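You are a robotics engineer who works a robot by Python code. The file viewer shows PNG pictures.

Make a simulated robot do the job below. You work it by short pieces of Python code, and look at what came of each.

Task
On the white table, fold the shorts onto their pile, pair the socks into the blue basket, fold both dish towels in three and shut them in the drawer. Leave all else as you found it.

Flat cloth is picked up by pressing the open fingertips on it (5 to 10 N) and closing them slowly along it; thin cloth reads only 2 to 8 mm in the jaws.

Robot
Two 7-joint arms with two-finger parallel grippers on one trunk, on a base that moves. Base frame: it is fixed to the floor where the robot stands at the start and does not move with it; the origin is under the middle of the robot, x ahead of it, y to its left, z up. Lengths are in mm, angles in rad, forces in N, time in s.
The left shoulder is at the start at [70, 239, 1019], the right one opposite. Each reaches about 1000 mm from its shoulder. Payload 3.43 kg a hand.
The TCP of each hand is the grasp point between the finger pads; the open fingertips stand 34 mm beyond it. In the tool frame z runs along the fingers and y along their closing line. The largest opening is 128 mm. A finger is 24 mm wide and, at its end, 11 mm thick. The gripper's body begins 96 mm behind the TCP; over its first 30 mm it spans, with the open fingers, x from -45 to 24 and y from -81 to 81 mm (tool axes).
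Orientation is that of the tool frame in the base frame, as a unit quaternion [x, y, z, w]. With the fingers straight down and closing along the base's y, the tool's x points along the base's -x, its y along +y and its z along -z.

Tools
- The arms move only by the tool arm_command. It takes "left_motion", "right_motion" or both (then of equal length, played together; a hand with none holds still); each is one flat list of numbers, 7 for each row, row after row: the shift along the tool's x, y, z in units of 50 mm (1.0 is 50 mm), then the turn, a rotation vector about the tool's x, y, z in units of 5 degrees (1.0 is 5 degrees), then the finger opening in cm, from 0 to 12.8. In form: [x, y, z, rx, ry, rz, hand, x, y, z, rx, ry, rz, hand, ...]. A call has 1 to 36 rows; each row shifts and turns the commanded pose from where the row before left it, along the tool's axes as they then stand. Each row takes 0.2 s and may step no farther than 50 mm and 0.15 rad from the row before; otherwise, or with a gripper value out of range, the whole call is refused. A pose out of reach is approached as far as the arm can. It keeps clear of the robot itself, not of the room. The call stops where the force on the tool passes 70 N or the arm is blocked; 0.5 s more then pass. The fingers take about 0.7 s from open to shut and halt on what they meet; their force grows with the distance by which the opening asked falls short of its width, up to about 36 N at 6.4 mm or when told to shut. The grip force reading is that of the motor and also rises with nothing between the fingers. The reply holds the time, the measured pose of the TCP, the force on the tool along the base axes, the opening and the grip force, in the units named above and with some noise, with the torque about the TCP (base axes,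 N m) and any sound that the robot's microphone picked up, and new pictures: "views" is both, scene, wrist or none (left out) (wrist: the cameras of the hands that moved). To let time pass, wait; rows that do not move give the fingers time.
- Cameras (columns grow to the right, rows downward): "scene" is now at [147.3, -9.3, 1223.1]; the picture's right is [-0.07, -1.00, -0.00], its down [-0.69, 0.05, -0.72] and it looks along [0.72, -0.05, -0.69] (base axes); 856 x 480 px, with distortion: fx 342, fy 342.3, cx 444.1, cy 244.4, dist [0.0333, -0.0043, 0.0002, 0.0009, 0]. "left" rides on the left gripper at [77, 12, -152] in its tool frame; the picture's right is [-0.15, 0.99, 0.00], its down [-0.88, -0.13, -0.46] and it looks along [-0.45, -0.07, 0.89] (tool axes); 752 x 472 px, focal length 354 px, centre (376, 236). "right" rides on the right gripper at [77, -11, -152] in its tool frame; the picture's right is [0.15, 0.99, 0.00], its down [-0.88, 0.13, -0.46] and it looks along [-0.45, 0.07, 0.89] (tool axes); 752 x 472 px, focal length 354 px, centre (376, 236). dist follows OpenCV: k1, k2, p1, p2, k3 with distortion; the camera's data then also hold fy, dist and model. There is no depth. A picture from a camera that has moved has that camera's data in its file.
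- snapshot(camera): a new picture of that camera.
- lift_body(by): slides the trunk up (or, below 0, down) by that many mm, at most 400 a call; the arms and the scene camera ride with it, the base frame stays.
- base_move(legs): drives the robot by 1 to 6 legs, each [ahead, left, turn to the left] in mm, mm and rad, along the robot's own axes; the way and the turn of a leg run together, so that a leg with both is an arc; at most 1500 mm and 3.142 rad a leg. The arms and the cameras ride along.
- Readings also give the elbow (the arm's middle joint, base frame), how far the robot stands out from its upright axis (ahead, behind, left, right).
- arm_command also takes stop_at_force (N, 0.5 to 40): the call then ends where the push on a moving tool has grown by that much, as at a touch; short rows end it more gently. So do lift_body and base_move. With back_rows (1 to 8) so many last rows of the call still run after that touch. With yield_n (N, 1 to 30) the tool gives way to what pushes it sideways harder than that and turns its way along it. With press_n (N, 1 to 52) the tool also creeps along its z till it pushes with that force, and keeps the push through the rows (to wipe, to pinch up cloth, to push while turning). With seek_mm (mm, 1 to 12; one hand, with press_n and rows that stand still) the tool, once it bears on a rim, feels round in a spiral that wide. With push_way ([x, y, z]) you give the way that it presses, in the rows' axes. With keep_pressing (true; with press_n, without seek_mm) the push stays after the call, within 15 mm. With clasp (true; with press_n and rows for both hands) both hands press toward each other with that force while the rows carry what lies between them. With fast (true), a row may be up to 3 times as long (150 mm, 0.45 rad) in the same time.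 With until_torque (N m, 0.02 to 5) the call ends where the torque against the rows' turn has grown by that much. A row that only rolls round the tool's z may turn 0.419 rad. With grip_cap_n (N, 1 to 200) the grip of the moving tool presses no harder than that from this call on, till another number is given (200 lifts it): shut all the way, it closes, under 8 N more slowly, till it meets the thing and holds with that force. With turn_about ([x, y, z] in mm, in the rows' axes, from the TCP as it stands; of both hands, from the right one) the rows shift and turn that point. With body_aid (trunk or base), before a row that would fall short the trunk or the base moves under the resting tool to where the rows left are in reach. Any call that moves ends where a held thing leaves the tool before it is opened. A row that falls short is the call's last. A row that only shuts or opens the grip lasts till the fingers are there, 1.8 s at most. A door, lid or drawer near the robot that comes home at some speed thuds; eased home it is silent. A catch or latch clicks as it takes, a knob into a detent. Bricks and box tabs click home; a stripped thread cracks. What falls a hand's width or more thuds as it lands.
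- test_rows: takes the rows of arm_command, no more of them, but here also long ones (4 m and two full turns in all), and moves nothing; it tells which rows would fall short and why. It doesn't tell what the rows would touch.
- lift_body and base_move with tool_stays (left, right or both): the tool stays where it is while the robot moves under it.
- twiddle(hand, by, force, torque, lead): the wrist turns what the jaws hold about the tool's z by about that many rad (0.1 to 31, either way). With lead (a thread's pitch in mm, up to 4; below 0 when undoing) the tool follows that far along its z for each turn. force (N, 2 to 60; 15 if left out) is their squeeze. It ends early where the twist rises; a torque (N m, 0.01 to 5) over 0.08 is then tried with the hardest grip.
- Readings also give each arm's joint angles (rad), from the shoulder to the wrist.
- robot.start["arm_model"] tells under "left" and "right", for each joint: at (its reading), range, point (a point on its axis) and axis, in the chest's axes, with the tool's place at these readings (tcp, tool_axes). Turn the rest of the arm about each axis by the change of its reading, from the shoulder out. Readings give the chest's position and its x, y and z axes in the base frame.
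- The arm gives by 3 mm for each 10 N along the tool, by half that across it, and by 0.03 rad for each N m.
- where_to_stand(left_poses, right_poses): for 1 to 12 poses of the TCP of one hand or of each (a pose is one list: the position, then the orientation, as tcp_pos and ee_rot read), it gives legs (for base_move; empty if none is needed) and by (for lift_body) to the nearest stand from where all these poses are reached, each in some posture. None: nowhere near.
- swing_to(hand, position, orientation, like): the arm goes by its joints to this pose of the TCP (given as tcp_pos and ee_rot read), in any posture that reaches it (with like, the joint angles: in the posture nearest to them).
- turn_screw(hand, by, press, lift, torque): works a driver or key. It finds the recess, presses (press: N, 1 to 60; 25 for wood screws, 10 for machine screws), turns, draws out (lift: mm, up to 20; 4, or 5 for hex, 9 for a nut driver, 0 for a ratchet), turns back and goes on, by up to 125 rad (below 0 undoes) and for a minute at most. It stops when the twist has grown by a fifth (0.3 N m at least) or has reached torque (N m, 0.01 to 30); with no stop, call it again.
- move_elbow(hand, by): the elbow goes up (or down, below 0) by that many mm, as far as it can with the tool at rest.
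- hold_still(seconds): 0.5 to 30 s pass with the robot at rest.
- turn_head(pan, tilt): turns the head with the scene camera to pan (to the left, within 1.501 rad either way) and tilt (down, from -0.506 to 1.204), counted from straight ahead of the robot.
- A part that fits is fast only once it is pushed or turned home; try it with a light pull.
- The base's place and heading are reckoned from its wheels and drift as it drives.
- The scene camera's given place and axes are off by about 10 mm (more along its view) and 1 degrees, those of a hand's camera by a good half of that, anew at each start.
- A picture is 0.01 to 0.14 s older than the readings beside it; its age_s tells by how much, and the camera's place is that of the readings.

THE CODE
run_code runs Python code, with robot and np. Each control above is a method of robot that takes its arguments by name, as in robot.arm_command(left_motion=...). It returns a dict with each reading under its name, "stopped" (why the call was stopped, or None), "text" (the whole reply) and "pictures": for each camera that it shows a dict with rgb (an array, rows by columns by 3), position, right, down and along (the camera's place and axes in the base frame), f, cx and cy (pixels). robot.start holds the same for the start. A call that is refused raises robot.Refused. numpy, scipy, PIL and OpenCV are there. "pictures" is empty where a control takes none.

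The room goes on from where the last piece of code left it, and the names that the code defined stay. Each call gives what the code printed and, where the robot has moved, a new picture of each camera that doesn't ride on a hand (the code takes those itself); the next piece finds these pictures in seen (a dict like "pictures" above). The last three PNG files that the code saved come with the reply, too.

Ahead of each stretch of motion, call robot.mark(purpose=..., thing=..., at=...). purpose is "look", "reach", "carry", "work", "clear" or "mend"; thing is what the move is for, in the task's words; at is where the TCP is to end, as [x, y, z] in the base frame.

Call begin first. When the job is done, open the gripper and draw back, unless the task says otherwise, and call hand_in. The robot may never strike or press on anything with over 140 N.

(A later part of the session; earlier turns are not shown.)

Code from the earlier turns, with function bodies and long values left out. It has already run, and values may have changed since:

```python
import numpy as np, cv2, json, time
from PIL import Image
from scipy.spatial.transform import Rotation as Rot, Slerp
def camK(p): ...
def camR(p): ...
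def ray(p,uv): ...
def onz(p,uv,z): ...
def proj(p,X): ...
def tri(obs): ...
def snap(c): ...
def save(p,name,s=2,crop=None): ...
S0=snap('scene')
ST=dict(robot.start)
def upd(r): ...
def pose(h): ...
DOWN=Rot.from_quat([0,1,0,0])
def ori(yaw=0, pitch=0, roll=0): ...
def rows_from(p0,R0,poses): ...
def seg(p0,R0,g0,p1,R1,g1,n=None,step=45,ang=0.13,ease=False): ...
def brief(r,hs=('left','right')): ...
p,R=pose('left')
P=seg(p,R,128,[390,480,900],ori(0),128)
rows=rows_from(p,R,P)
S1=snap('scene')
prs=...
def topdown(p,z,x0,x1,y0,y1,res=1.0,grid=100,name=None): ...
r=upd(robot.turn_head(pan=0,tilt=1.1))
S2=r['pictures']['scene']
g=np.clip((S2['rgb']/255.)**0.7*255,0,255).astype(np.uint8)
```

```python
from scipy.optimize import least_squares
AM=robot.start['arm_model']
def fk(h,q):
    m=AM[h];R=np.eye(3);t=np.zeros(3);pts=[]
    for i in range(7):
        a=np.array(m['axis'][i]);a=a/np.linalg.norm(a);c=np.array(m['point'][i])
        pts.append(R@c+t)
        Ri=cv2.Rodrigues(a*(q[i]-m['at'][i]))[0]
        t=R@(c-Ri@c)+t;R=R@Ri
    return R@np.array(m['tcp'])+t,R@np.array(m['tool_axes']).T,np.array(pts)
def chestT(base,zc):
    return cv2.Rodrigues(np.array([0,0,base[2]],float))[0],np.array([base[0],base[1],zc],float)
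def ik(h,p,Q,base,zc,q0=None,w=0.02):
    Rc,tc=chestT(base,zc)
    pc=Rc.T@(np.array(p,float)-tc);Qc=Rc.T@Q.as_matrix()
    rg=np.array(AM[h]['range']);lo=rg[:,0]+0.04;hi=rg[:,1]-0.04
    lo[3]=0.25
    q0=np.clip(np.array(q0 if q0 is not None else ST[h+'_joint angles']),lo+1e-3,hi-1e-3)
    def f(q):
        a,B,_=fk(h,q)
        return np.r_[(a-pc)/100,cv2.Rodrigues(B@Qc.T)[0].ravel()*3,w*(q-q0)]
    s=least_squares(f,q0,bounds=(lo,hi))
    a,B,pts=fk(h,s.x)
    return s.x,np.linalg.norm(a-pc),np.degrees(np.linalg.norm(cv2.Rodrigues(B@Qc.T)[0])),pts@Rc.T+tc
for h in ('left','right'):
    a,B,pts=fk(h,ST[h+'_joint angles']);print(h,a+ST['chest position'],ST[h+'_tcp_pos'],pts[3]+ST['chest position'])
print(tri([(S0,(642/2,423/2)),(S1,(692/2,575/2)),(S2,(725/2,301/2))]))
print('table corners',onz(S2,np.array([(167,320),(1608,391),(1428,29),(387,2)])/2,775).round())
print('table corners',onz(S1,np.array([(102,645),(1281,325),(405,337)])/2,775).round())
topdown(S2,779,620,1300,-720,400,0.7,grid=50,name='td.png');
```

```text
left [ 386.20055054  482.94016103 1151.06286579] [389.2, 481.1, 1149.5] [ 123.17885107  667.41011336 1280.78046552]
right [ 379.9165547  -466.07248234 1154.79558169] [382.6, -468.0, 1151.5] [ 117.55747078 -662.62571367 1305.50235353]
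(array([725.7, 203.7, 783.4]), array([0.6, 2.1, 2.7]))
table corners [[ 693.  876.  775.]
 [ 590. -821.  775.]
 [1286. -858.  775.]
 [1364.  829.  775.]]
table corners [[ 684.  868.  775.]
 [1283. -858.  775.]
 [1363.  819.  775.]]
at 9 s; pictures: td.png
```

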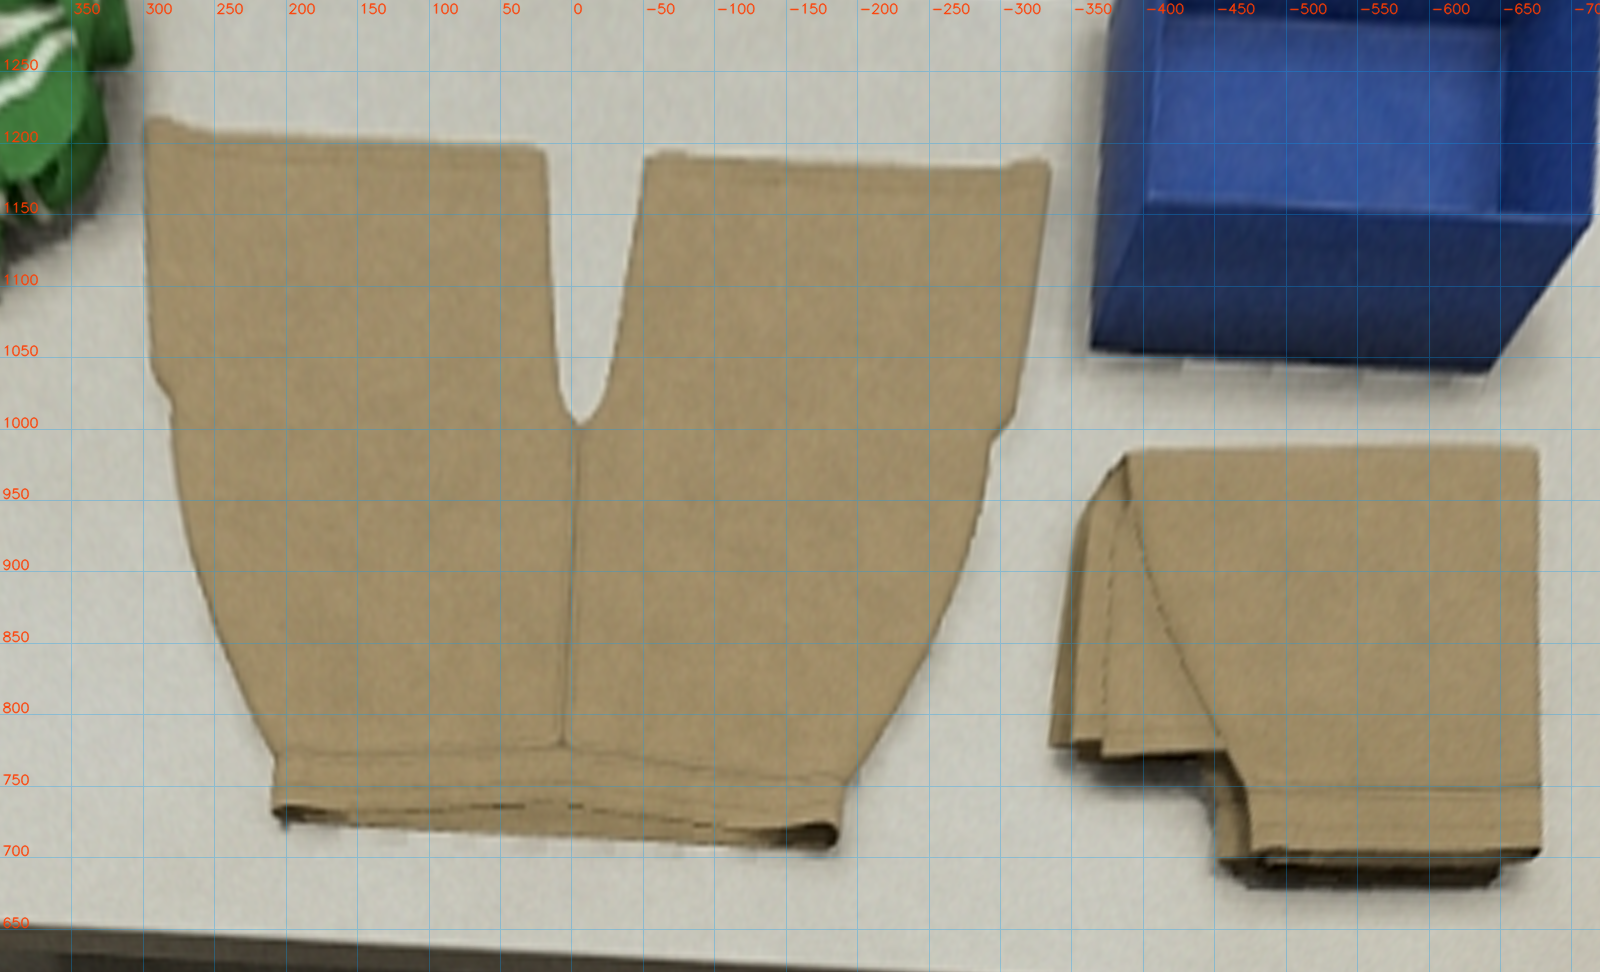

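```python
def segdist(a,b,c,d):
    t=np.linspace(0,1,14)[:,None]
    A=a+(b-a)*t;B=c+(d-c)*t
    return np.linalg.norm(A[:,None]-B[None],axis=2).min()
def armcaps(pts,tcp):
    return [(pts[1],pts[3]),(pts[3],pts[5]),(pts[5],tcp)]
def evalpath(PL,PR,base,zc,qL=None,qR=None,verbose=False):
    worst=0;mind=1e9
    for (pl,Rl),(pr,Rr) in zip(PL,PR):
        qL,e1,a1,ptl=ik('left',pl,Rl,base,zc,qL);qR,e2,a2,ptr=ik('right',pr,Rr,base,zc,qR)
        d=min(segdist(*u,*v) for u in armcaps(ptl,np.array(pl)) for v in armcaps(ptr,np.array(pr)))
        worst=max(worst,e1+a1*3,e2+a2*3);mind=min(mind,d)
        if verbose: print(round(e1),round(e2),round(d),qL.round(2),ptl[3].round(),qR.round(2),ptr[3].round())
    return round(worst,1),round(mind)
ZT=775
def tipTCP(tip,R): return np.array(tip,float)-R.apply([0,0,34])
def foldposes(pl,pr,rl,rr):
    PL=[];PR=[]
    for t in (0,0.25,0.5,0.75,1):
        R=ori(-3,pl,-rl*t);PL.append((tipTCP([1145+27*t,-295+570*t,ZT+5+290*(1-abs(2*t-1))],R),R))
        R=ori(-3,pr,-rr*t);PR.append((tipTCP([762+18*t,-175+365*t,ZT+5+180*(1-abs(2*t-1))],R),R))
    return PL,PR
PL,PR=foldposes(20,0,40,35)
for base in [(440,-60,-0.05),(440,-120,-0.05),(440,-60,-0.25),(440,-120,-0.25),(440,0,-0.25),(440,-30,-0.45)]:
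    for zc in (1180,1266):
        print(base,zc,evalpath(PL,PR,base,zc))
```

```text
(440, -60, -0.05) 1180 (np.float64(138.6), 187)
(440, -60, -0.05) 1266 (np.float64(132.9), 191)
(440, -120, -0.05) 1180 (np.float64(193.4), 162)
(440, -120, -0.05) 1266 (np.float64(187.8), 170)
(440, -60, -0.25) 1180 (np.float64(207.5), 169)
(440, -60, -0.25) 1266 (np.float64(193.3), 176)
(440, -120, -0.25) 1180 (np.float64(262.0), 178)
(440, -120, -0.25) 1266 (np.float64(246.7), 185)
(440, 0, -0.25) 1180 (np.float64(154.1), 204)
(440, 0, -0.25) 1266 (np.float64(141.5), 211)
(440, -30, -0.45) 1180 (np.float64(240.1), 180)
(440, -30, -0.45) 1266 (np.float64(214.8), 185)
at 9 s; pictures: none, as the robot has not moved
```

```python
print(ori(0,0,-40).apply([0,0,1]),ori(0,20,0).apply([0,0,1]))
evalpath(PL,PR,(440,-30,-0.05),1230,verbose=True)
```

```text
[ 0.         -0.64278761 -0.76604444] [ 0.34202014  0.         -0.93969262]
9 0 193 [ 1.23 -0.36 -1.57  0.69  0.95 -1.23  1.15] [ 876.    7. 1100.] [ 1.32  0.57 -1.99  2.44 -2.13  1.39 -1.17] [ 847. -493. 1128.]
0 0 239 [ 1.37  0.14 -1.42  1.41  1.09 -1.38  1.22] [ 941.  213. 1151.] [ 1.49  0.19 -1.82  2.34 -1.73  1.56 -0.97] [ 916. -343. 1189.]
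0 0 205 [ 1.47  0.5  -1.2   1.63  1.36 -1.43  1.03] [ 917.  366. 1202.] [ 1.63 -0.1  -1.65  2.06 -1.39  1.72 -0.97] [ 920. -215. 1253.]
0 1 177 [ 1.14  0.8  -1.13  1.6   1.49 -1.12  0.58] [ 829.  480. 1110.] [ 1.3  -0.36 -1.69  1.62 -1.62  1.97 -1.1 ] [ 878. -108. 1125.]
0 73 214 [ 0.84  0.81 -0.9   1.09  1.83 -1.11 -0.21] [ 780.  488. 1035.] [ 1.04 -0.36 -1.68  1.42 -1.92  1.97 -1.29] [ 838. -106. 1031.]
at 9 s; pictures: none, as the robot has not moved
```

```python
def foldposes(pf,pn,rf,rn,ts=(0,0.5,1)):
    PF=[];PN=[]
    for t in ts:
        R=ori(-3,pf,-rf*t);PF.append((tipTCP([1145+27*t,-295+570*t,ZT+5+290*(1-abs(2*t-1))],R),R))
        R=ori(-3,pn,-rn*t);PN.append((tipTCP([762+18*t,-175+365*t,ZT+5+180*(1-abs(2*t-1))],R),R))
    return PF,PN
t0=time.time()
PF,PN=foldposes(25,0,35,25)
for base in [(440,0,-0.05),(440,60,-0.05),(440,60,-0.25),(440,120,-0.25),(440,120,-0.45),(440,180,-0.45),(440,-40,0.15)]:
    print('Lfar',base,evalpath(PF,PN,base,1230))
for base in [(440,0,-0.05),(440,60,-0.05),(440,0,0.25),(440,-80,0.25),(440,60,0.25),(440,-60,0.5),(440,0,0.5),(440,-140,0.5),(440,-140,0.75)]:
    print('Rfar',base,evalpath(PN,PF,base,1230))
print(time.time()-t0)
```

```text
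Lfar (440, 0, -0.05) (np.float64(41.3), 193)
Lfar (440, 60, -0.05) (np.float64(78.9), 206)
Lfar (440, 60, -0.25) (np.float64(53.8), 188)
Lfar (440, 120, -0.25) (np.float64(56.7), 203)
Lfar (440, 120, -0.45) (np.float64(62.0), 192)
Lfar (440, 180, -0.45) (np.float64(42.9), 190)
Lfar (440, -40, 0.15) (np.float64(71.9), 144)
Rfar (440, 0, -0.05) (np.float64(206.3), 217)
Rfar (440, 60, -0.05) (np.float64(158.1), 206)
Rfar (440, 0, 0.25) (np.float64(103.0), 198)
Rfar (440, -80, 0.25) (np.float64(165.3), 216)
Rfar (440, 60, 0.25) (np.float64(58.7), 180)
Rfar (440, -60, 0.5) (np.float64(82.5), 183)
Rfar (440, 0, 0.5) (np.float64(58.5), 174)
Rfar (440, -140, 0.5) (np.float64(140.2), 198)
Rfar (440, -140, 0.75) (np.float64(87.1), 197)
2.103348970413208
at 9 s; pictures: none, as the robot has not moved
```

```python
PF,PN=foldposes(20,0,40,35,ts=(0,0.3,0.7,1))
for b0,b1 in [((440,-80,-0.05),(450,120,-0.05)),((440,-60,-0.05),(450,140,-0.05)),((440,-40,-0.05),(450,160,-0.05)),((440,-40,-0.15),(450,160,-0.15))]:
    for zc in (1200,1266):
        print(b0,b1,zc,evalpath(PN[:0]+PF[:2],PN[:2],b0,zc),evalpath(PF[2:],PN[2:],b1,zc))
evalpath(PF[:2],PN[:2],(440,-60,-0.05),1230,verbose=True);evalpath(PF[2:],PN[2:],(450,140,-0.05),1230,verbose=True)
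```

```text
(440, -80, -0.05) (450, 120, -0.05) 1200 (np.float64(0.1), 214) (np.float64(0.1), 210)
(440, -80, -0.05) (450, 120, -0.05) 1266 (np.float64(0.1), 201) (np.float64(0.0), 220)
(440, -60, -0.05) (450, 140, -0.05) 1200 (np.float64(0.1), 206) (np.float64(0.0), 220)
(440, -60, -0.05) (450, 140, -0.05) 1266 (np.float64(0.1), 191) (np.float64(0.0), 230)
(440, -40, -0.05) (450, 160, -0.05) 1200 (np.float64(0.6), 194) (np.float64(0.1), 230)
(440, -40, -0.05) (450, 160, -0.05) 1266 (np.float64(12.8), 187) (np.float64(0.1), 240)
(440, -40, -0.15) (450, 160, -0.15) 1200 (np.float64(0.1), 224) (np.float64(0.1), 228)
(440, -40, -0.15) (450, 160, -0.15) 1266 (np.float64(0.1), 210) (np.float64(0.0), 244)
0 0 200 [ 1.29 -0.32 -1.72  0.75  1.09 -1.2   1.2 ] [ 890.   -5. 1115.] [ 1.31  0.48 -1.97  2.41 -2.11  1.41 -1.12] [ 864. -490. 1120.]
0 0 242 [ 1.49  0.3  -1.53  1.54  1.24 -1.27  1.24] [ 941.  251. 1199.] [ 1.5   0.06 -1.76  2.23 -1.64  1.61 -0.95] [ 922. -315. 1195.]
0 0 270 [ 1.33  0.48 -1.35  1.61  1.3  -1.1   1.02] [ 922.  527. 1145.] [ 1.75 -0.06 -2.03  2.2  -1.43  1.43 -0.97] [ 928.  -65. 1296.]
0 0 225 [ 0.91  0.71 -1.13  1.35  1.66 -0.87  0.19] [ 822.  620. 1030.] [ 1.39 -0.36 -2.08  1.63 -1.49  1.69 -1.1 ] [ 895.   58. 1146.]
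at 9 s; pictures: none, as the robot has not moved
```

```python
def leg_to(x,y,th):
    bx,by,bt=ST['robot x, y, heading']
    d=np.array([x-bx,y-by]);dt=th-bt
    a=bt+dt/2;c,s=np.cos(a),np.sin(a)
    k=1 if abs(dt)<1e-4 else (dt/2)/np.sin(dt/2)
    return [float(k*(c*d[0]+s*d[1])),float(k*(-s*d[0]+c*d[1])),float(dt)]
robot.mark(purpose='reach',thing='shorts',at=[1145,-295,815])
r=upd(robot.base_move(legs=[leg_to(430,-80,-0.052)]));print(r['text'])
S3=r['pictures']['scene'];save(S3,'s3.png')
topdown(S3,779,620,1300,-720,400,0.7,grid=50,name='td.png');
```

```text
t: 12.0
left_tcp_pos: [869.9, 377.6, 1149.3]
left_ee_rot: [0.033, 0.999, 0.001, -0.001]
left_wrist_force: [0.4, 0.6, 0.0]
left_wrist_torque: [-0.12, 0.07, -0.01]
left_opening: 128.0
left_grip_force: 0.0
left_joint angles: [1.719, 1.515, -1.347, 2.19, 1.799, -1.868, 0.709]
left_elbow: [615.9, 579.0, 1282.0]
right_tcp_pos: [801.1, -569.5, 1151.4]
right_ee_rot: [0.032, 0.999, 0.0, -0.002]
right_wrist_force: [0.1, 0.2, -0.6]
right_wrist_torque: [-0.03, 0.01, 0.0]
right_opening: 128.0
right_grip_force: 0.1
right_joint angles: [2.555, 1.496, -2.211, 2.227, -1.307, 1.801, -2.403]
right_elbow: [524.0, -748.0, 1303.9]
trunk travel left (down, up): [-746.0, 194.0]
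robot x, y, heading: [451.3, -79.5, -0.063]
stands out: [450.0, 300.0, 740.0, 740.0]
chest position: [452.6, -77.2, 1265.8]
chest axes: [[0.9979, -0.0653, -0.0028], [0.0653, 0.9979, 0.0], [0.0028, -0.0002, 1.0]]
head pan, tilt: [0.002, 1.098]
at 12 s; pictures: scene, s3.png, td.png
```

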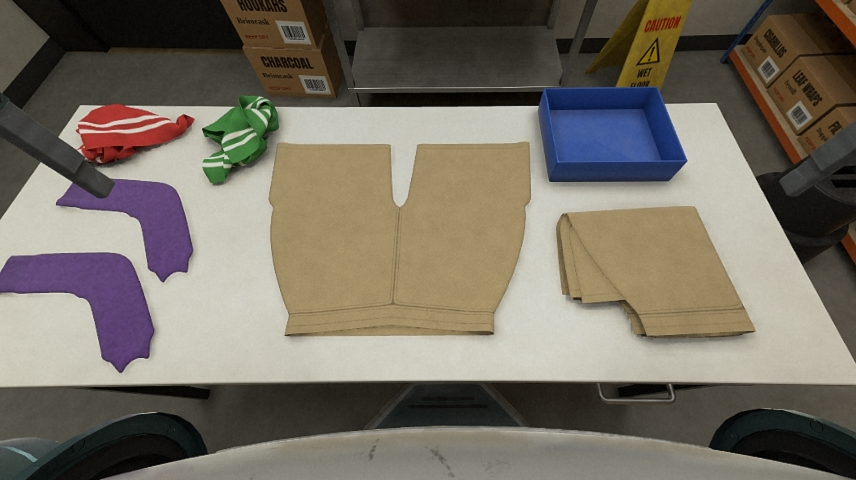

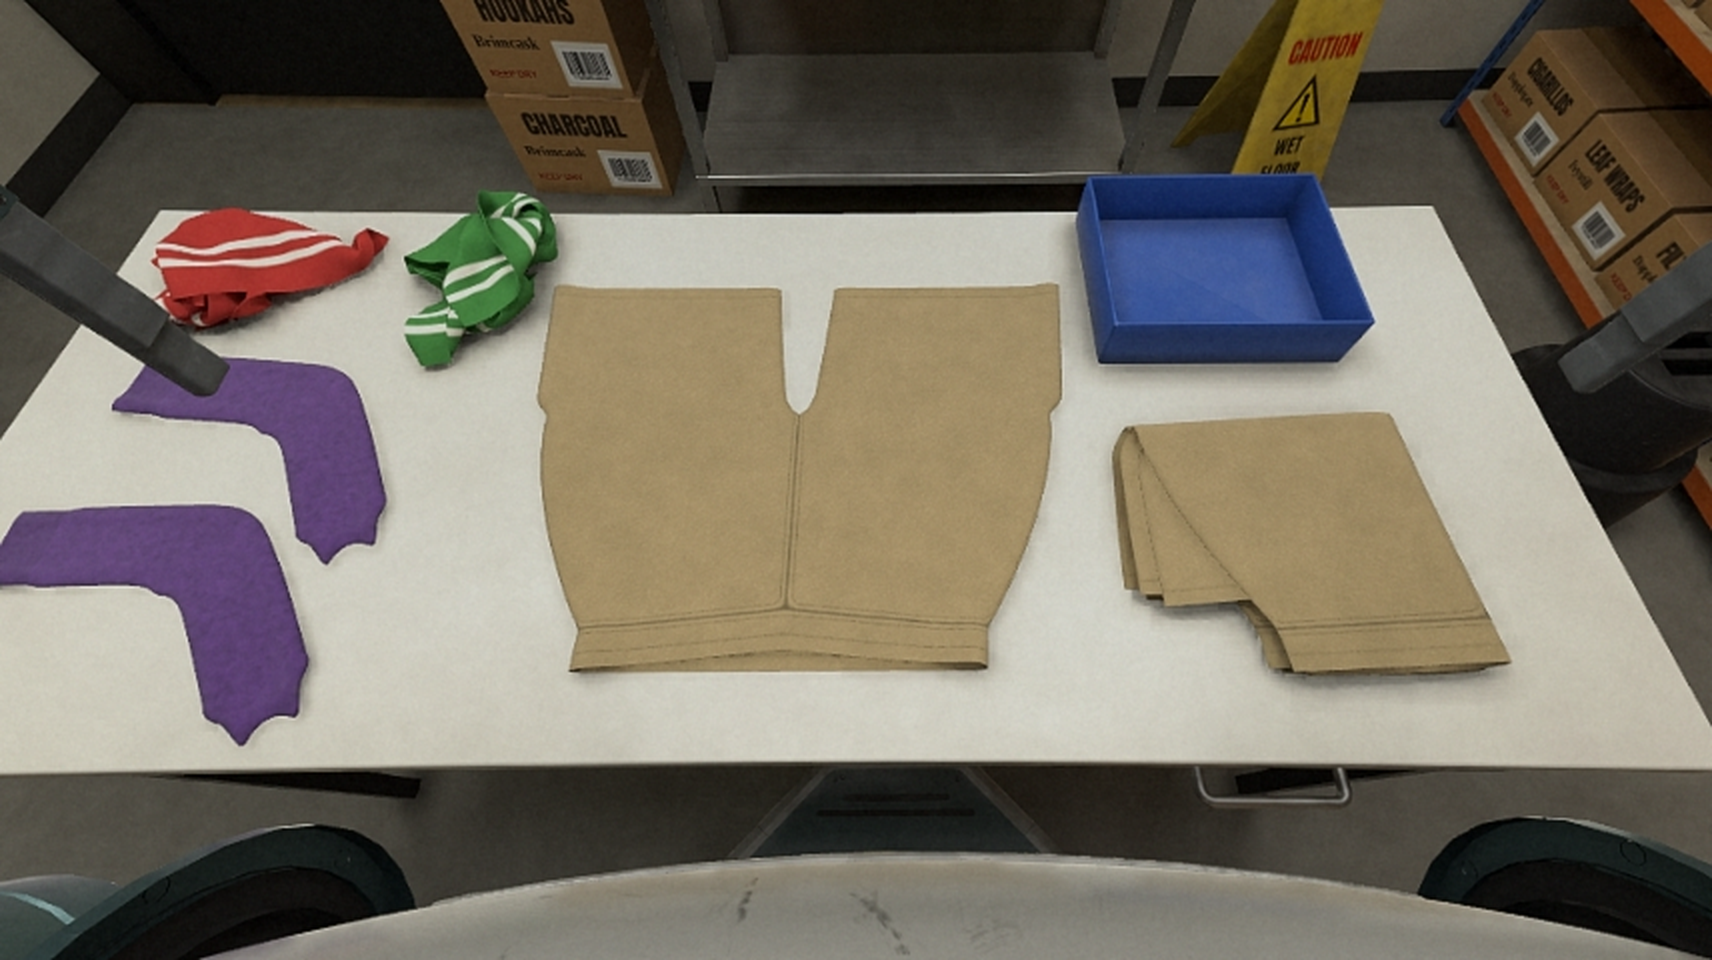

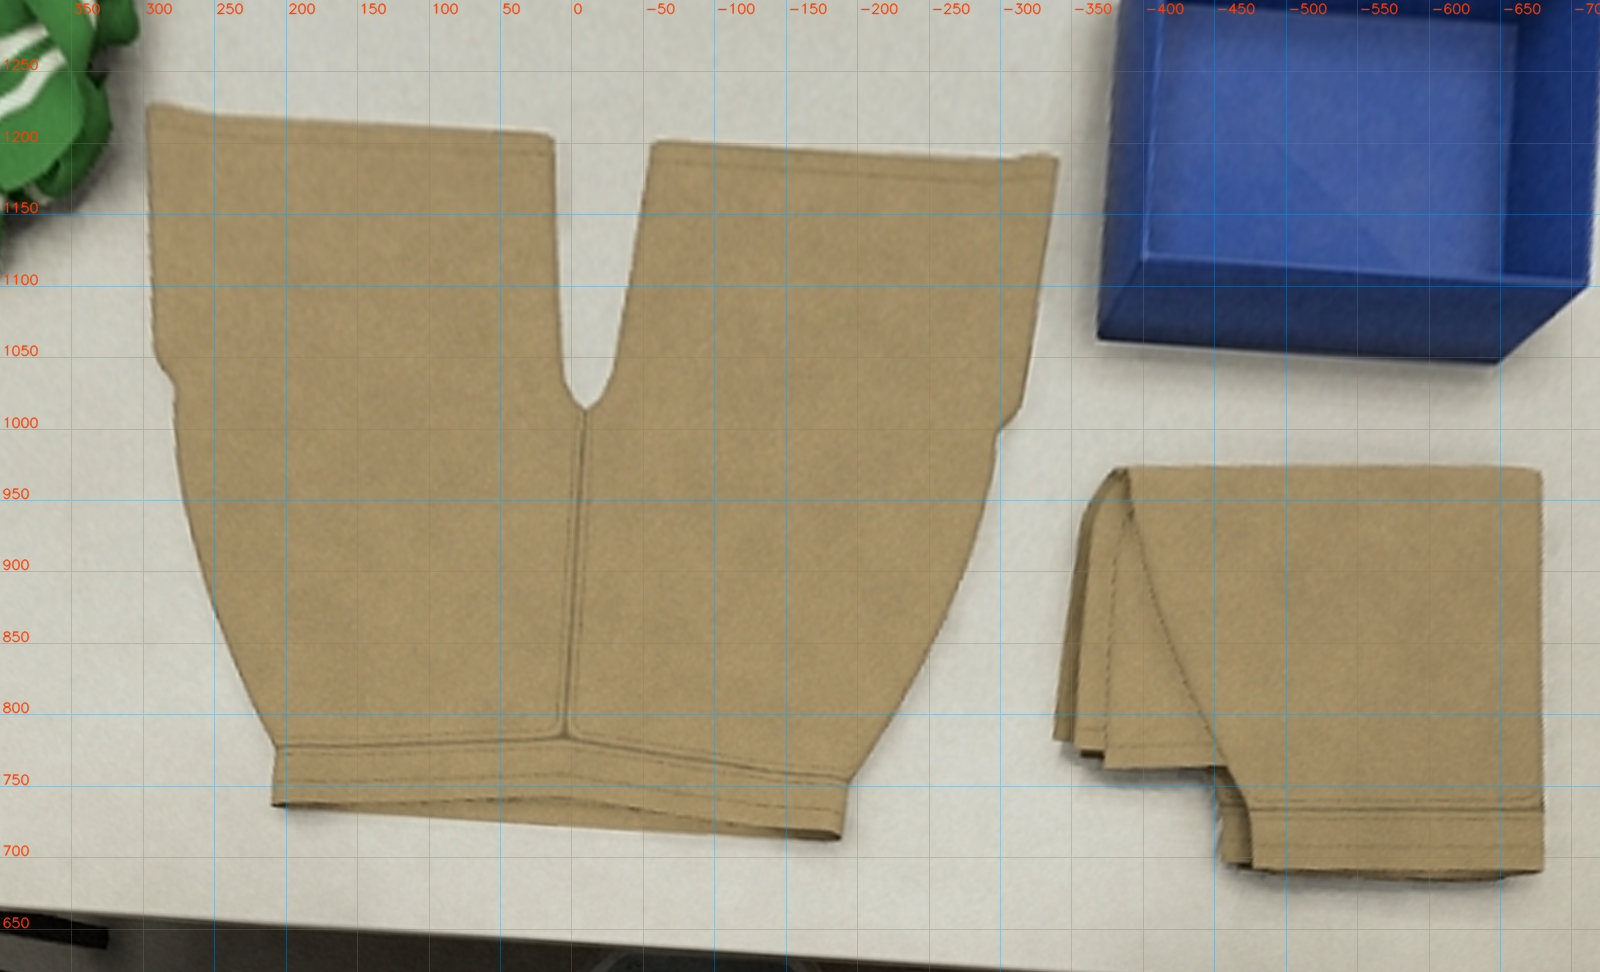

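```python
GO={'left':128.,'right':128.}
def plan(W,step=46,ang=0.135,ease=True,smooth=0.25,n=None,start=None):
    """W: {hand:[(pos,R,g),...]} equal numbers of waypoints. returns {hand:[poses]}"""
    hs=list(W);K=len(W[hs[0]])
    full={}
    for h in hs:
        p,R=pose(h) if start is None else start[h][:2]
        full[h]=[(p,R,GO[h] if start is None else start[h][2])]+[(np.array(a,float),b,c) for a,b,c in W[h]]
    cost=[max(max(np.linalg.norm(full[h][i+1][0]-full[h][i][0])/step,(full[h][i][1].inv()*full[h][i+1][1]).magnitude()/ang,0.05) for h in hs) for i in range(K)]
    S=np.r_[0,np.cumsum(cost)]
    if n is None: n=int(np.ceil(S[-1]+(1.0 if ease and S[-1]>1.5 else 0)))
    v=np.ones(n)
    if ease and n>=3: v[0]=0.55;v[-1]=0.45
    s=np.cumsum(v)/v.sum()*S[-1]
    out={}
    for h in hs:
        Pp=np.array([a for a,b,c in full[h]]);G=[c for a,b,c in full[h]]
        sl=Slerp(S,Rot.concatenate([b for a,b,c in full[h]]))
        f=lambda x:np.array([np.interp(x,S,Pp[:,j]) for j in range(3)])
        L=[]
        for x in np.clip(s,0,S[-1]):
            d=min(smooth*4,x,S[-1]-x)
            q=np.mean([f(x+d*u) for u in np.linspace(-1,1,7)],axis=0)
            L.append((q,sl(x),float(np.interp(x,S,G))))
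        out[h]=L
    return out
def mkargs(PL,a=0,b=None,st=None):
    args={}
    for h,L in PL.items():
        p,R=pose(h) if st is None else st[h]
        args[h+'_motion']=rows_from(p,R,L[a:b])
    return args
def test(PL):
    n=len(next(iter(PL.values())))
    if n>36:
        k=int(np.ceil(n/35));PL={h:L[k-1::k]+([L[-1]] if n%k else []) for h,L in PL.items()}
    t=robot.test_rows(**mkargs(PL))['text'];print('test(%d rows):'%n,t);return t.startswith('every row is in reach')
def run(PL,views='none',quiet=False,**kw):
    n=len(next(iter(PL.values())))
    for a in range(0,n,36):
        r=upd(robot.arm_command(**mkargs(PL,a,a+36),views=views if a+36>=n else 'none',**kw))
        for h,L in PL.items(): GO[h]=L[min(a+36,n)-1][2]
        if r['stopped']: break
    if not quiet: brief(r,list(PL))
    extra=[l for l in r['text'].split('\n') if not any(l.startswith(k) for k in ('t:','left_','right_','trunk travel','robot x','stands out','chest ','head pan','left joints allow','right joints allow'))]
    if extra: print('  ',extra)
    return r
YAW=-3.3
RL=ori(YAW,15);RR=ori(YAW,8)
W={'left':[([1060,60,1080],ori(YAW,10),80),(tipTCP([1150,-310,ZT+95],RL),RL,44)],
   'right':[([770,-360,1020],ori(YAW,4),80),(tipTCP([738,-180,ZT+75],RR),RR,44)]}
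PL=plan(W);test(PL)
evalpath([(a,b) for a,b,c in PL['left'][::3]],[(a,b) for a,b,c in PL['right'][::3]],ST['robot x, y, heading'],1266,verbose=True)
W2={'left':[(tipTCP([1165,-320,ZT],RL),RL,44)],'right':[(tipTCP([738,-175,ZT],RR),RR,44)]}
test(plan({h:W[h]+W2[h] for h in W}))
```

```text
test(19 rows): right hand would fall short: row 5, 6, 7, 8, 9, 10, 11, 12, 13, 14, 15, 16, 17, 18, 19 (row 5: joint 4 at its end (1 is at the shoulder); short by 5.0 mm and 0.0 rad; the last pose is in reach with the trunk moved by 50.0 mm; with body_aid the robot looks for a place from which the rows are in reach)
0 0 479 [ 1.71  1.45 -1.37  2.19  1.78 -1.84  0.76] [ 639.  573. 1283.] [ 2.53  1.48 -2.22  2.26 -1.32  1.75 -2.37] [ 529. -747. 1309.]
0 0 479 [ 1.66  1.17 -1.4   2.18  1.68 -1.72  1.03] [ 753.  525. 1288.] [ 2.41  1.37 -2.26  2.46 -1.39  1.53 -2.11] [ 564. -741. 1335.]
0 29 479 [ 1.61  0.87 -1.44  2.06  1.55 -1.65  1.19] [ 853.  444. 1283.] [ 2.27  1.12 -2.35  2.47 -1.45  1.26 -1.93] [ 652. -706. 1385.]
0 48 423 [ 1.56  0.59 -1.49  1.87  1.41 -1.6   1.28] [ 920.  343. 1267.] [ 2.12  0.79 -2.4   2.47 -1.59  1.02 -1.64] [ 765. -627. 1414.]
0 52 295 [ 1.49  0.31 -1.55  1.65  1.29 -1.53  1.34] [ 955.  232. 1236.] [ 1.93  0.53 -2.34  2.47 -1.79  0.99 -1.27] [ 854. -539. 1382.]
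0 44 256 [ 1.43  0.02 -1.6   1.29  1.21 -1.44  1.3 ] [ 955.  108. 1205.] [ 1.7   0.33 -2.23  2.47 -2.    1.16 -0.94] [ 908. -459. 1303.]
0 27 205 [ 1.36 -0.27 -1.63  0.81  1.18 -1.32  1.15] [ 918.  -13. 1181.] [ 1.53  0.19 -2.18  2.47 -2.14  1.34 -0.75] [ 923. -403. 1231.]
test(21 rows): left hand would fall short: row 21 (row 21: the arm would meet the robot's body; short by 15.0 mm and 0.0 rad; the last pose is in reach with the trunk moved by -50.0 mm; with body_aid the robot looks for a place from which the rows are in reach)
right hand would fall short: row 5, 6, 7, 8, 9, 10, 11, 12, 13, 14, 15, 16, 17, 18, 19, 20 (row 5: joint 4 at its end (1 is at the shoulder); short by 6.0 mm and 0.0 rad; another posture of the arm reaches the last pose; with body_aid the robot looks for a place from which the rows are in reach)
at 12 s; pictures: scene
```

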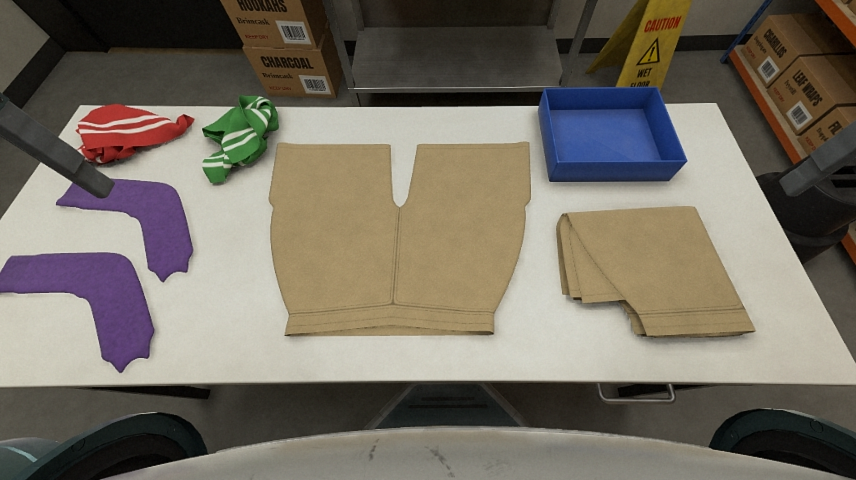

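```python
for pl,pr in [(22,-5),(27,-5),(27,-12),(32,-12)]:
    RL=ori(YAW,pl);RR=ori(YAW,pr)
    W={'left':[([1040,60,1080],ori(YAW,pl*0.6),80),(tipTCP([1150,-310,ZT+95],RL),RL,44)],
       'right':[([800,-400,1000],ori(YAW,pr*0.6),80),(tipTCP([738,-180,ZT+75],RR),RR,44)]}
    W2={'left':[(tipTCP([1165,-320,ZT-3],RL),RL,44)],'right':[(tipTCP([738,-175,ZT-3],RR),RR,44)]}
    print(pl,pr);test(plan({h:W[h]+W2[h] for h in W}))
```

```text
22 -5
test(21 rows): right hand would fall short: row 10, 11, 12, 13, 15 (row 10: joint 4 at its end (1 is at the shoulder); short by 8.0 mm and 0.0 rad; another posture of the arm reaches the last pose; with body_aid the robot looks for a place from which the rows are in reach)
27 -5
test(21 rows): right hand would fall short: row 10, 11, 12, 13, 15 (row 10: joint 4 at its end (1 is at the shoulder); short by 8.0 mm and 0.0 rad; another posture of the arm reaches the last pose; with body_aid the robot looks for a place from which the rows are in reach)
27 -12
test(21 rows): every row is in reach
32 -12
test(21 rows): every row is in reach
at 12 s; pictures: scene
```

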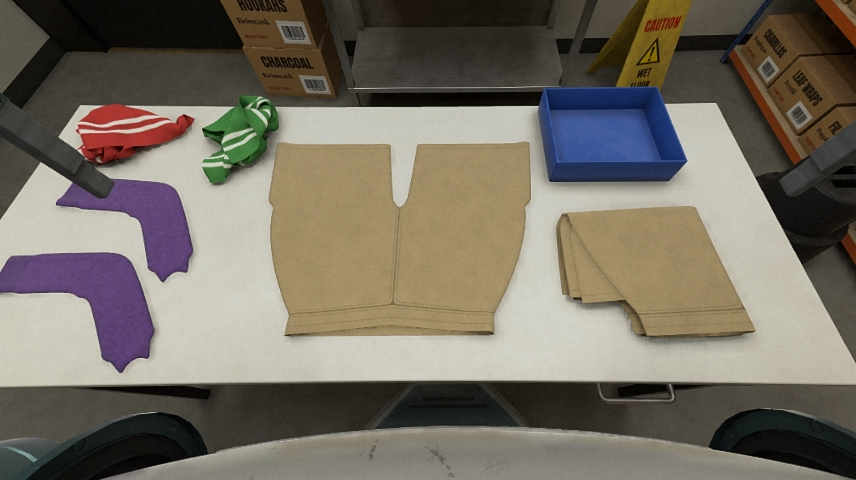

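```python
pl,pr=22,-12
RL=ori(YAW,pl);RR=ori(YAW,pr)
W={'left':[([1040,60,1080],ori(YAW,pl*0.6),80),(tipTCP([1150,-305,ZT+80],RL),RL,44)],
   'right':[([800,-400,1000],ori(YAW,pr*0.6),80),(tipTCP([740,-180,ZT+60],RR),RR,44)]}
W2={'left':[(tipTCP([1165,-320,ZT-3],RL),RL,44),(tipTCP([1172,-100,ZT+230],RL),RL,44)],'right':[(tipTCP([738,-175,ZT-3],RR),RR,44),(tipTCP([745,-80,ZT+140],RR),RR,44)]}
if test(plan({h:W[h]+W2[h] for h in W})):
    robot.mark(purpose='reach',thing='shorts',at=[1152,-320,807])
    r=run(plan(W),views='wrist')
    L1=snap('left');R1=snap('right');save(L1,'l.png');save(R1,'r.png')
    print(ST['chest position'])
```

```text
test(28 rows): every row is in reach
t 17.4 stopped: None
  left [1135.9, -304.5, 887.7] zdir [ 0.37 -0.02 -0.93] ydir [0.05 1.   0.  ] F [-0.3, 0.6, -1.4] open 42.9 gf 0.1 elb [927.0, 13.0, 1167.0]
  right [746.7, -180.3, 869.2] zdir [-0.21  0.01 -0.98] ydir [ 0.06  1.   -0.  ] F [0.5, 0.0, 0.1] open 42.9 gf 0.0 elb [902.0, -475.0, 1228.0]
[454.5, -78.7, 1266.8]
at 17 s; pictures: scene, l.png, r.png
```

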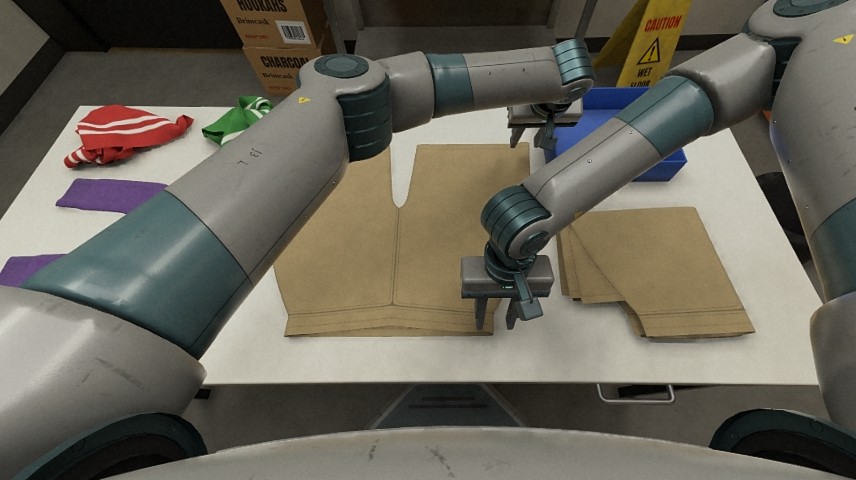

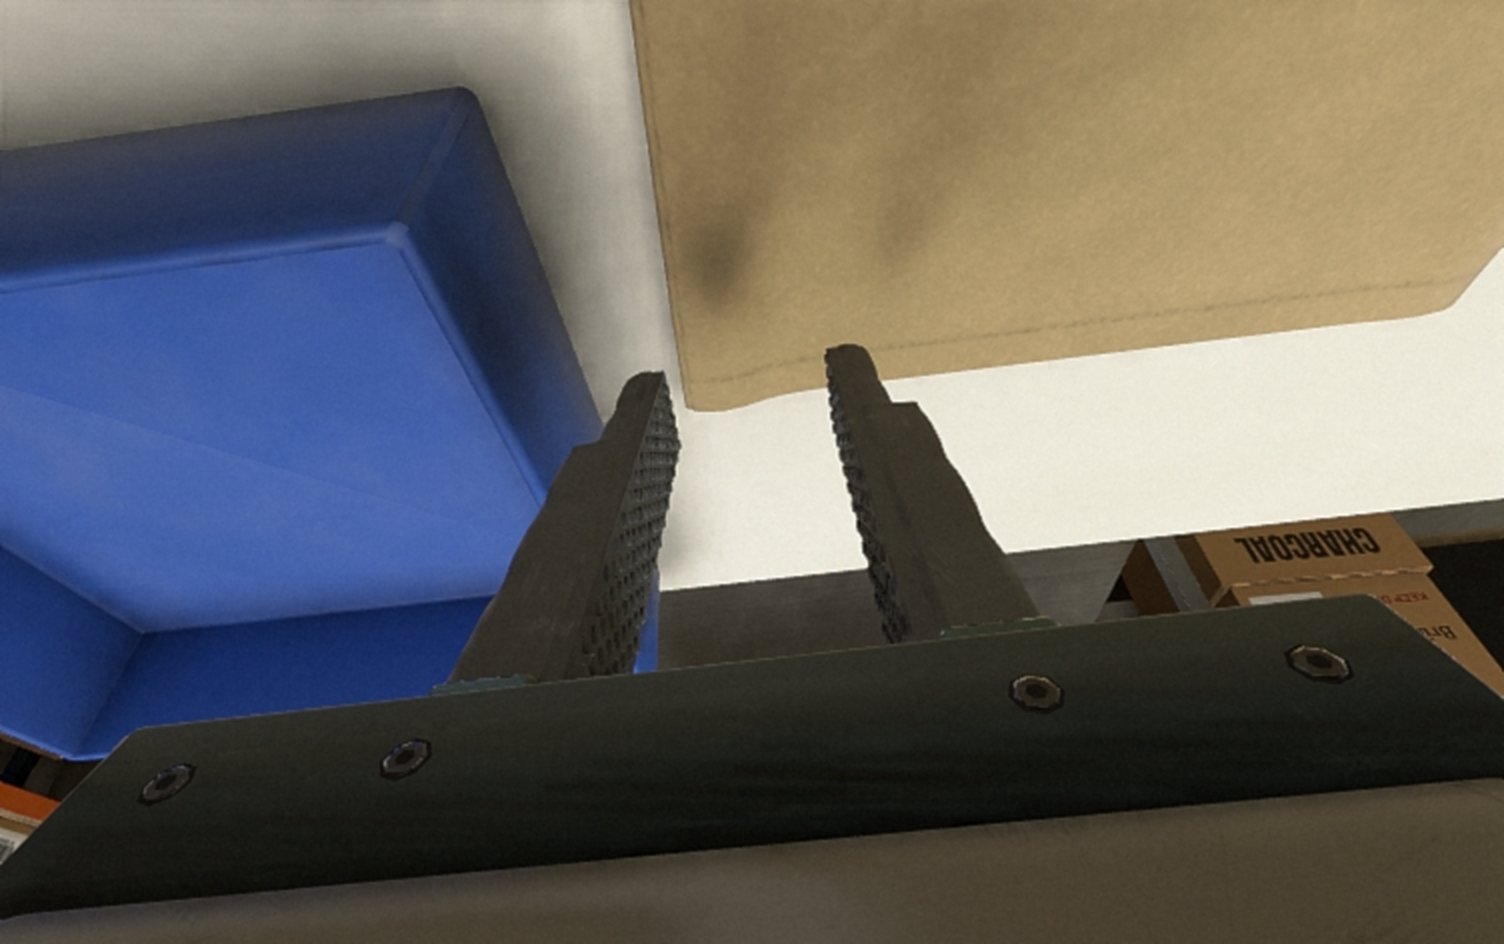

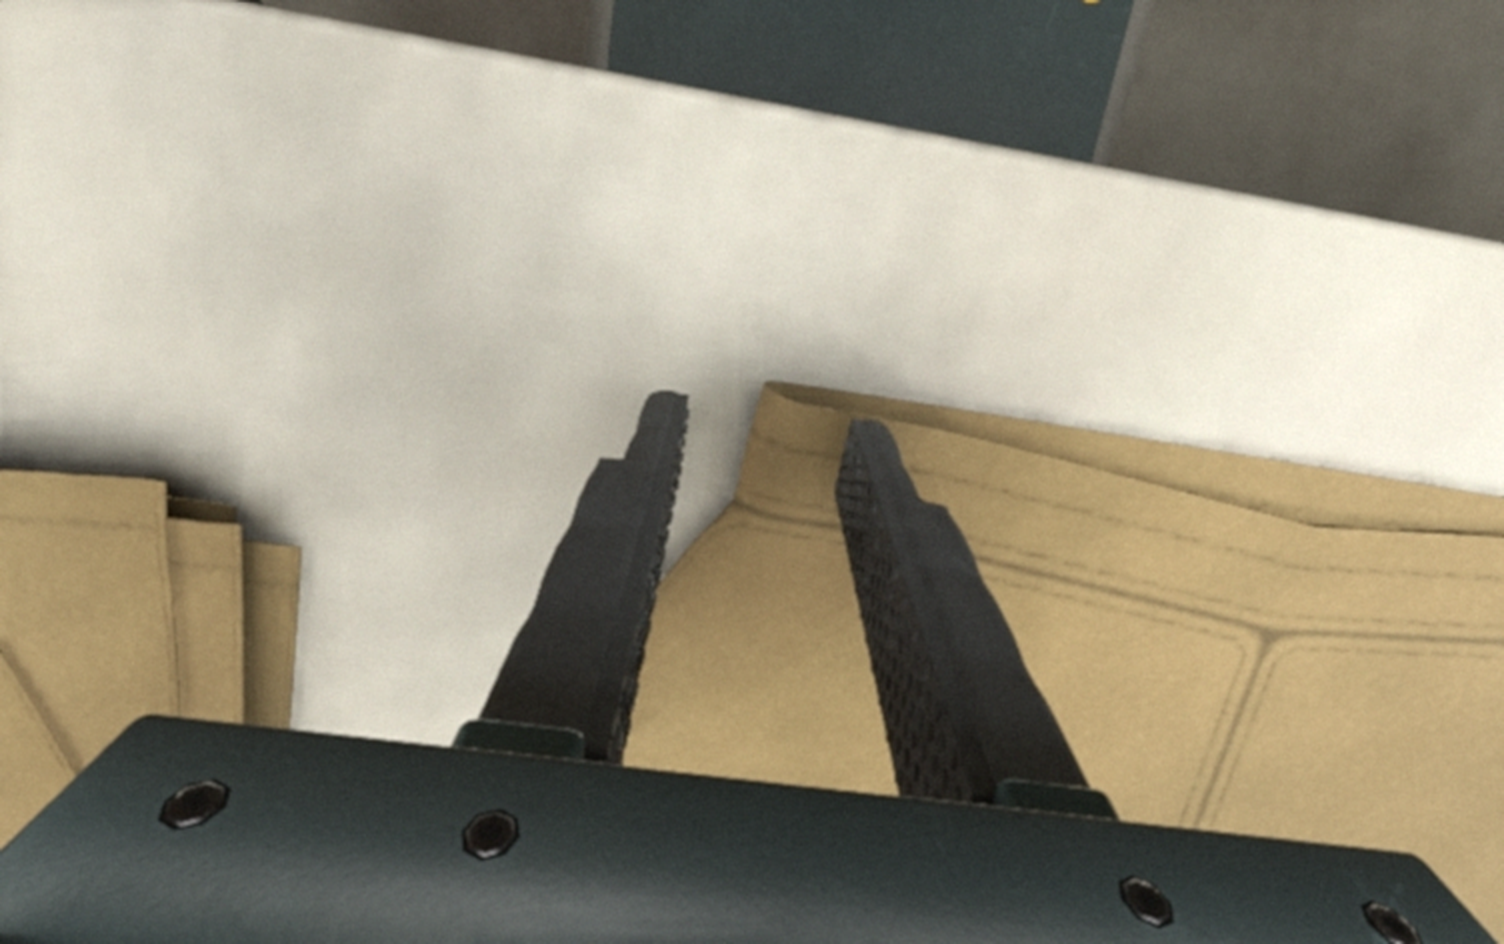

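```python
def tool_pts(h,P):
    p,R=pose(h);return p+R.apply(np.array(P,float))
for h,p in (('left',L1),('right',R1)):
    o=ST[h+'_opening']/2
    print(h,(proj(p,tool_pts(h,[[12,-o,34],[12,o,34],[-12,-o,34],[-12,o,34]]))*2).round())
S4=snap('scene')
print('scene proj of tips L',proj(S4,tool_pts('left',[[12,27,34],[12,-27,34]])).round(1),'R',proj(S4,tool_pts('right',[[12,27,34],[12,-27,34]])).round(1))
print('hem corner',tri([(L1,(687/2,408/2)),(S3,(1058/2,284/2))]),onz(L1,(687/2,408/2),782))
print('hem inner',tri([(L1,(1450/2,308/2)),(S3,(836/2,290/2))]),onz(L1,(1450/2,308/2),780))
print('basket corner',tri([(L1,(470/2,88/2)),(S3,(1099/2,362/2))]),tri([(L1,(398/2,232/2)),(S3,(1113/2,324/2))]))
print('waist corner',tri([(R1,(765/2,382/2)),(S3,(987/2,667/2))]),onz(R1,(765/2,382/2),780))
print('band corner',tri([(R1,(735/2,502/2)),(S3,(988/2,625/2))]),onz(R1,(735/2,502/2),780))
print('T',tri([(R1,(1268/2,636/2)),(S3,(787/2,607/2))]),onz(R1,(1268/2,636/2),779))
print('edge',onz(R1,np.array([(300,9),(1000,144),(1500,243)])/2,775))
save(S4,'s.png',6,(440,90,620,340))
```

```text
left [[669. 390.]
 [822. 368.]
 [686. 465.]
 [830. 446.]]
right [[681. 368.]
 [833. 389.]
 [672. 446.]
 [817. 465.]]
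scene proj of tips L [[511.7 137.3]
 [535.3 137.1]] R [[475.6 318.7]
 [505.9 318.6]]
hem corner (array([1179.9, -334.9,  800.3]), array([8.2, 8.2])) [1207.74101132 -340.02761411  782.        ]
hem inner (array([1196. ,  -59.5,  797.8]), array([11.8, 11.8])) [1230.76001676  -29.88733876  780.        ]
basket corner (array([1080. , -377.9,  756.5]), array([0.8, 0.8])) (array([1087.8, -383. ,  821.6]), array([5.1, 5.1]))
waist corner (array([ 719.5, -179.9,  810.1]), array([13.7, 13.7])) [ 736.66196443 -173.52806021  780.        ]
band corner (array([ 738.1, -181.5,  880.8]), array([12.3, 12.3])) [ 782.81050586 -180.72173205  780.        ]
T (array([782.8,  -6.5, 831.9]), array([14.9, 14.9])) [824.04600465  42.11199924 779.        ]
edge [[ 631.16588105 -331.34427279  775.        ]
 [ 649.71173344 -100.52637464  775.        ]
 [ 665.61866564   87.09538951  775.        ]]
at 17 s; pictures: s.png
```

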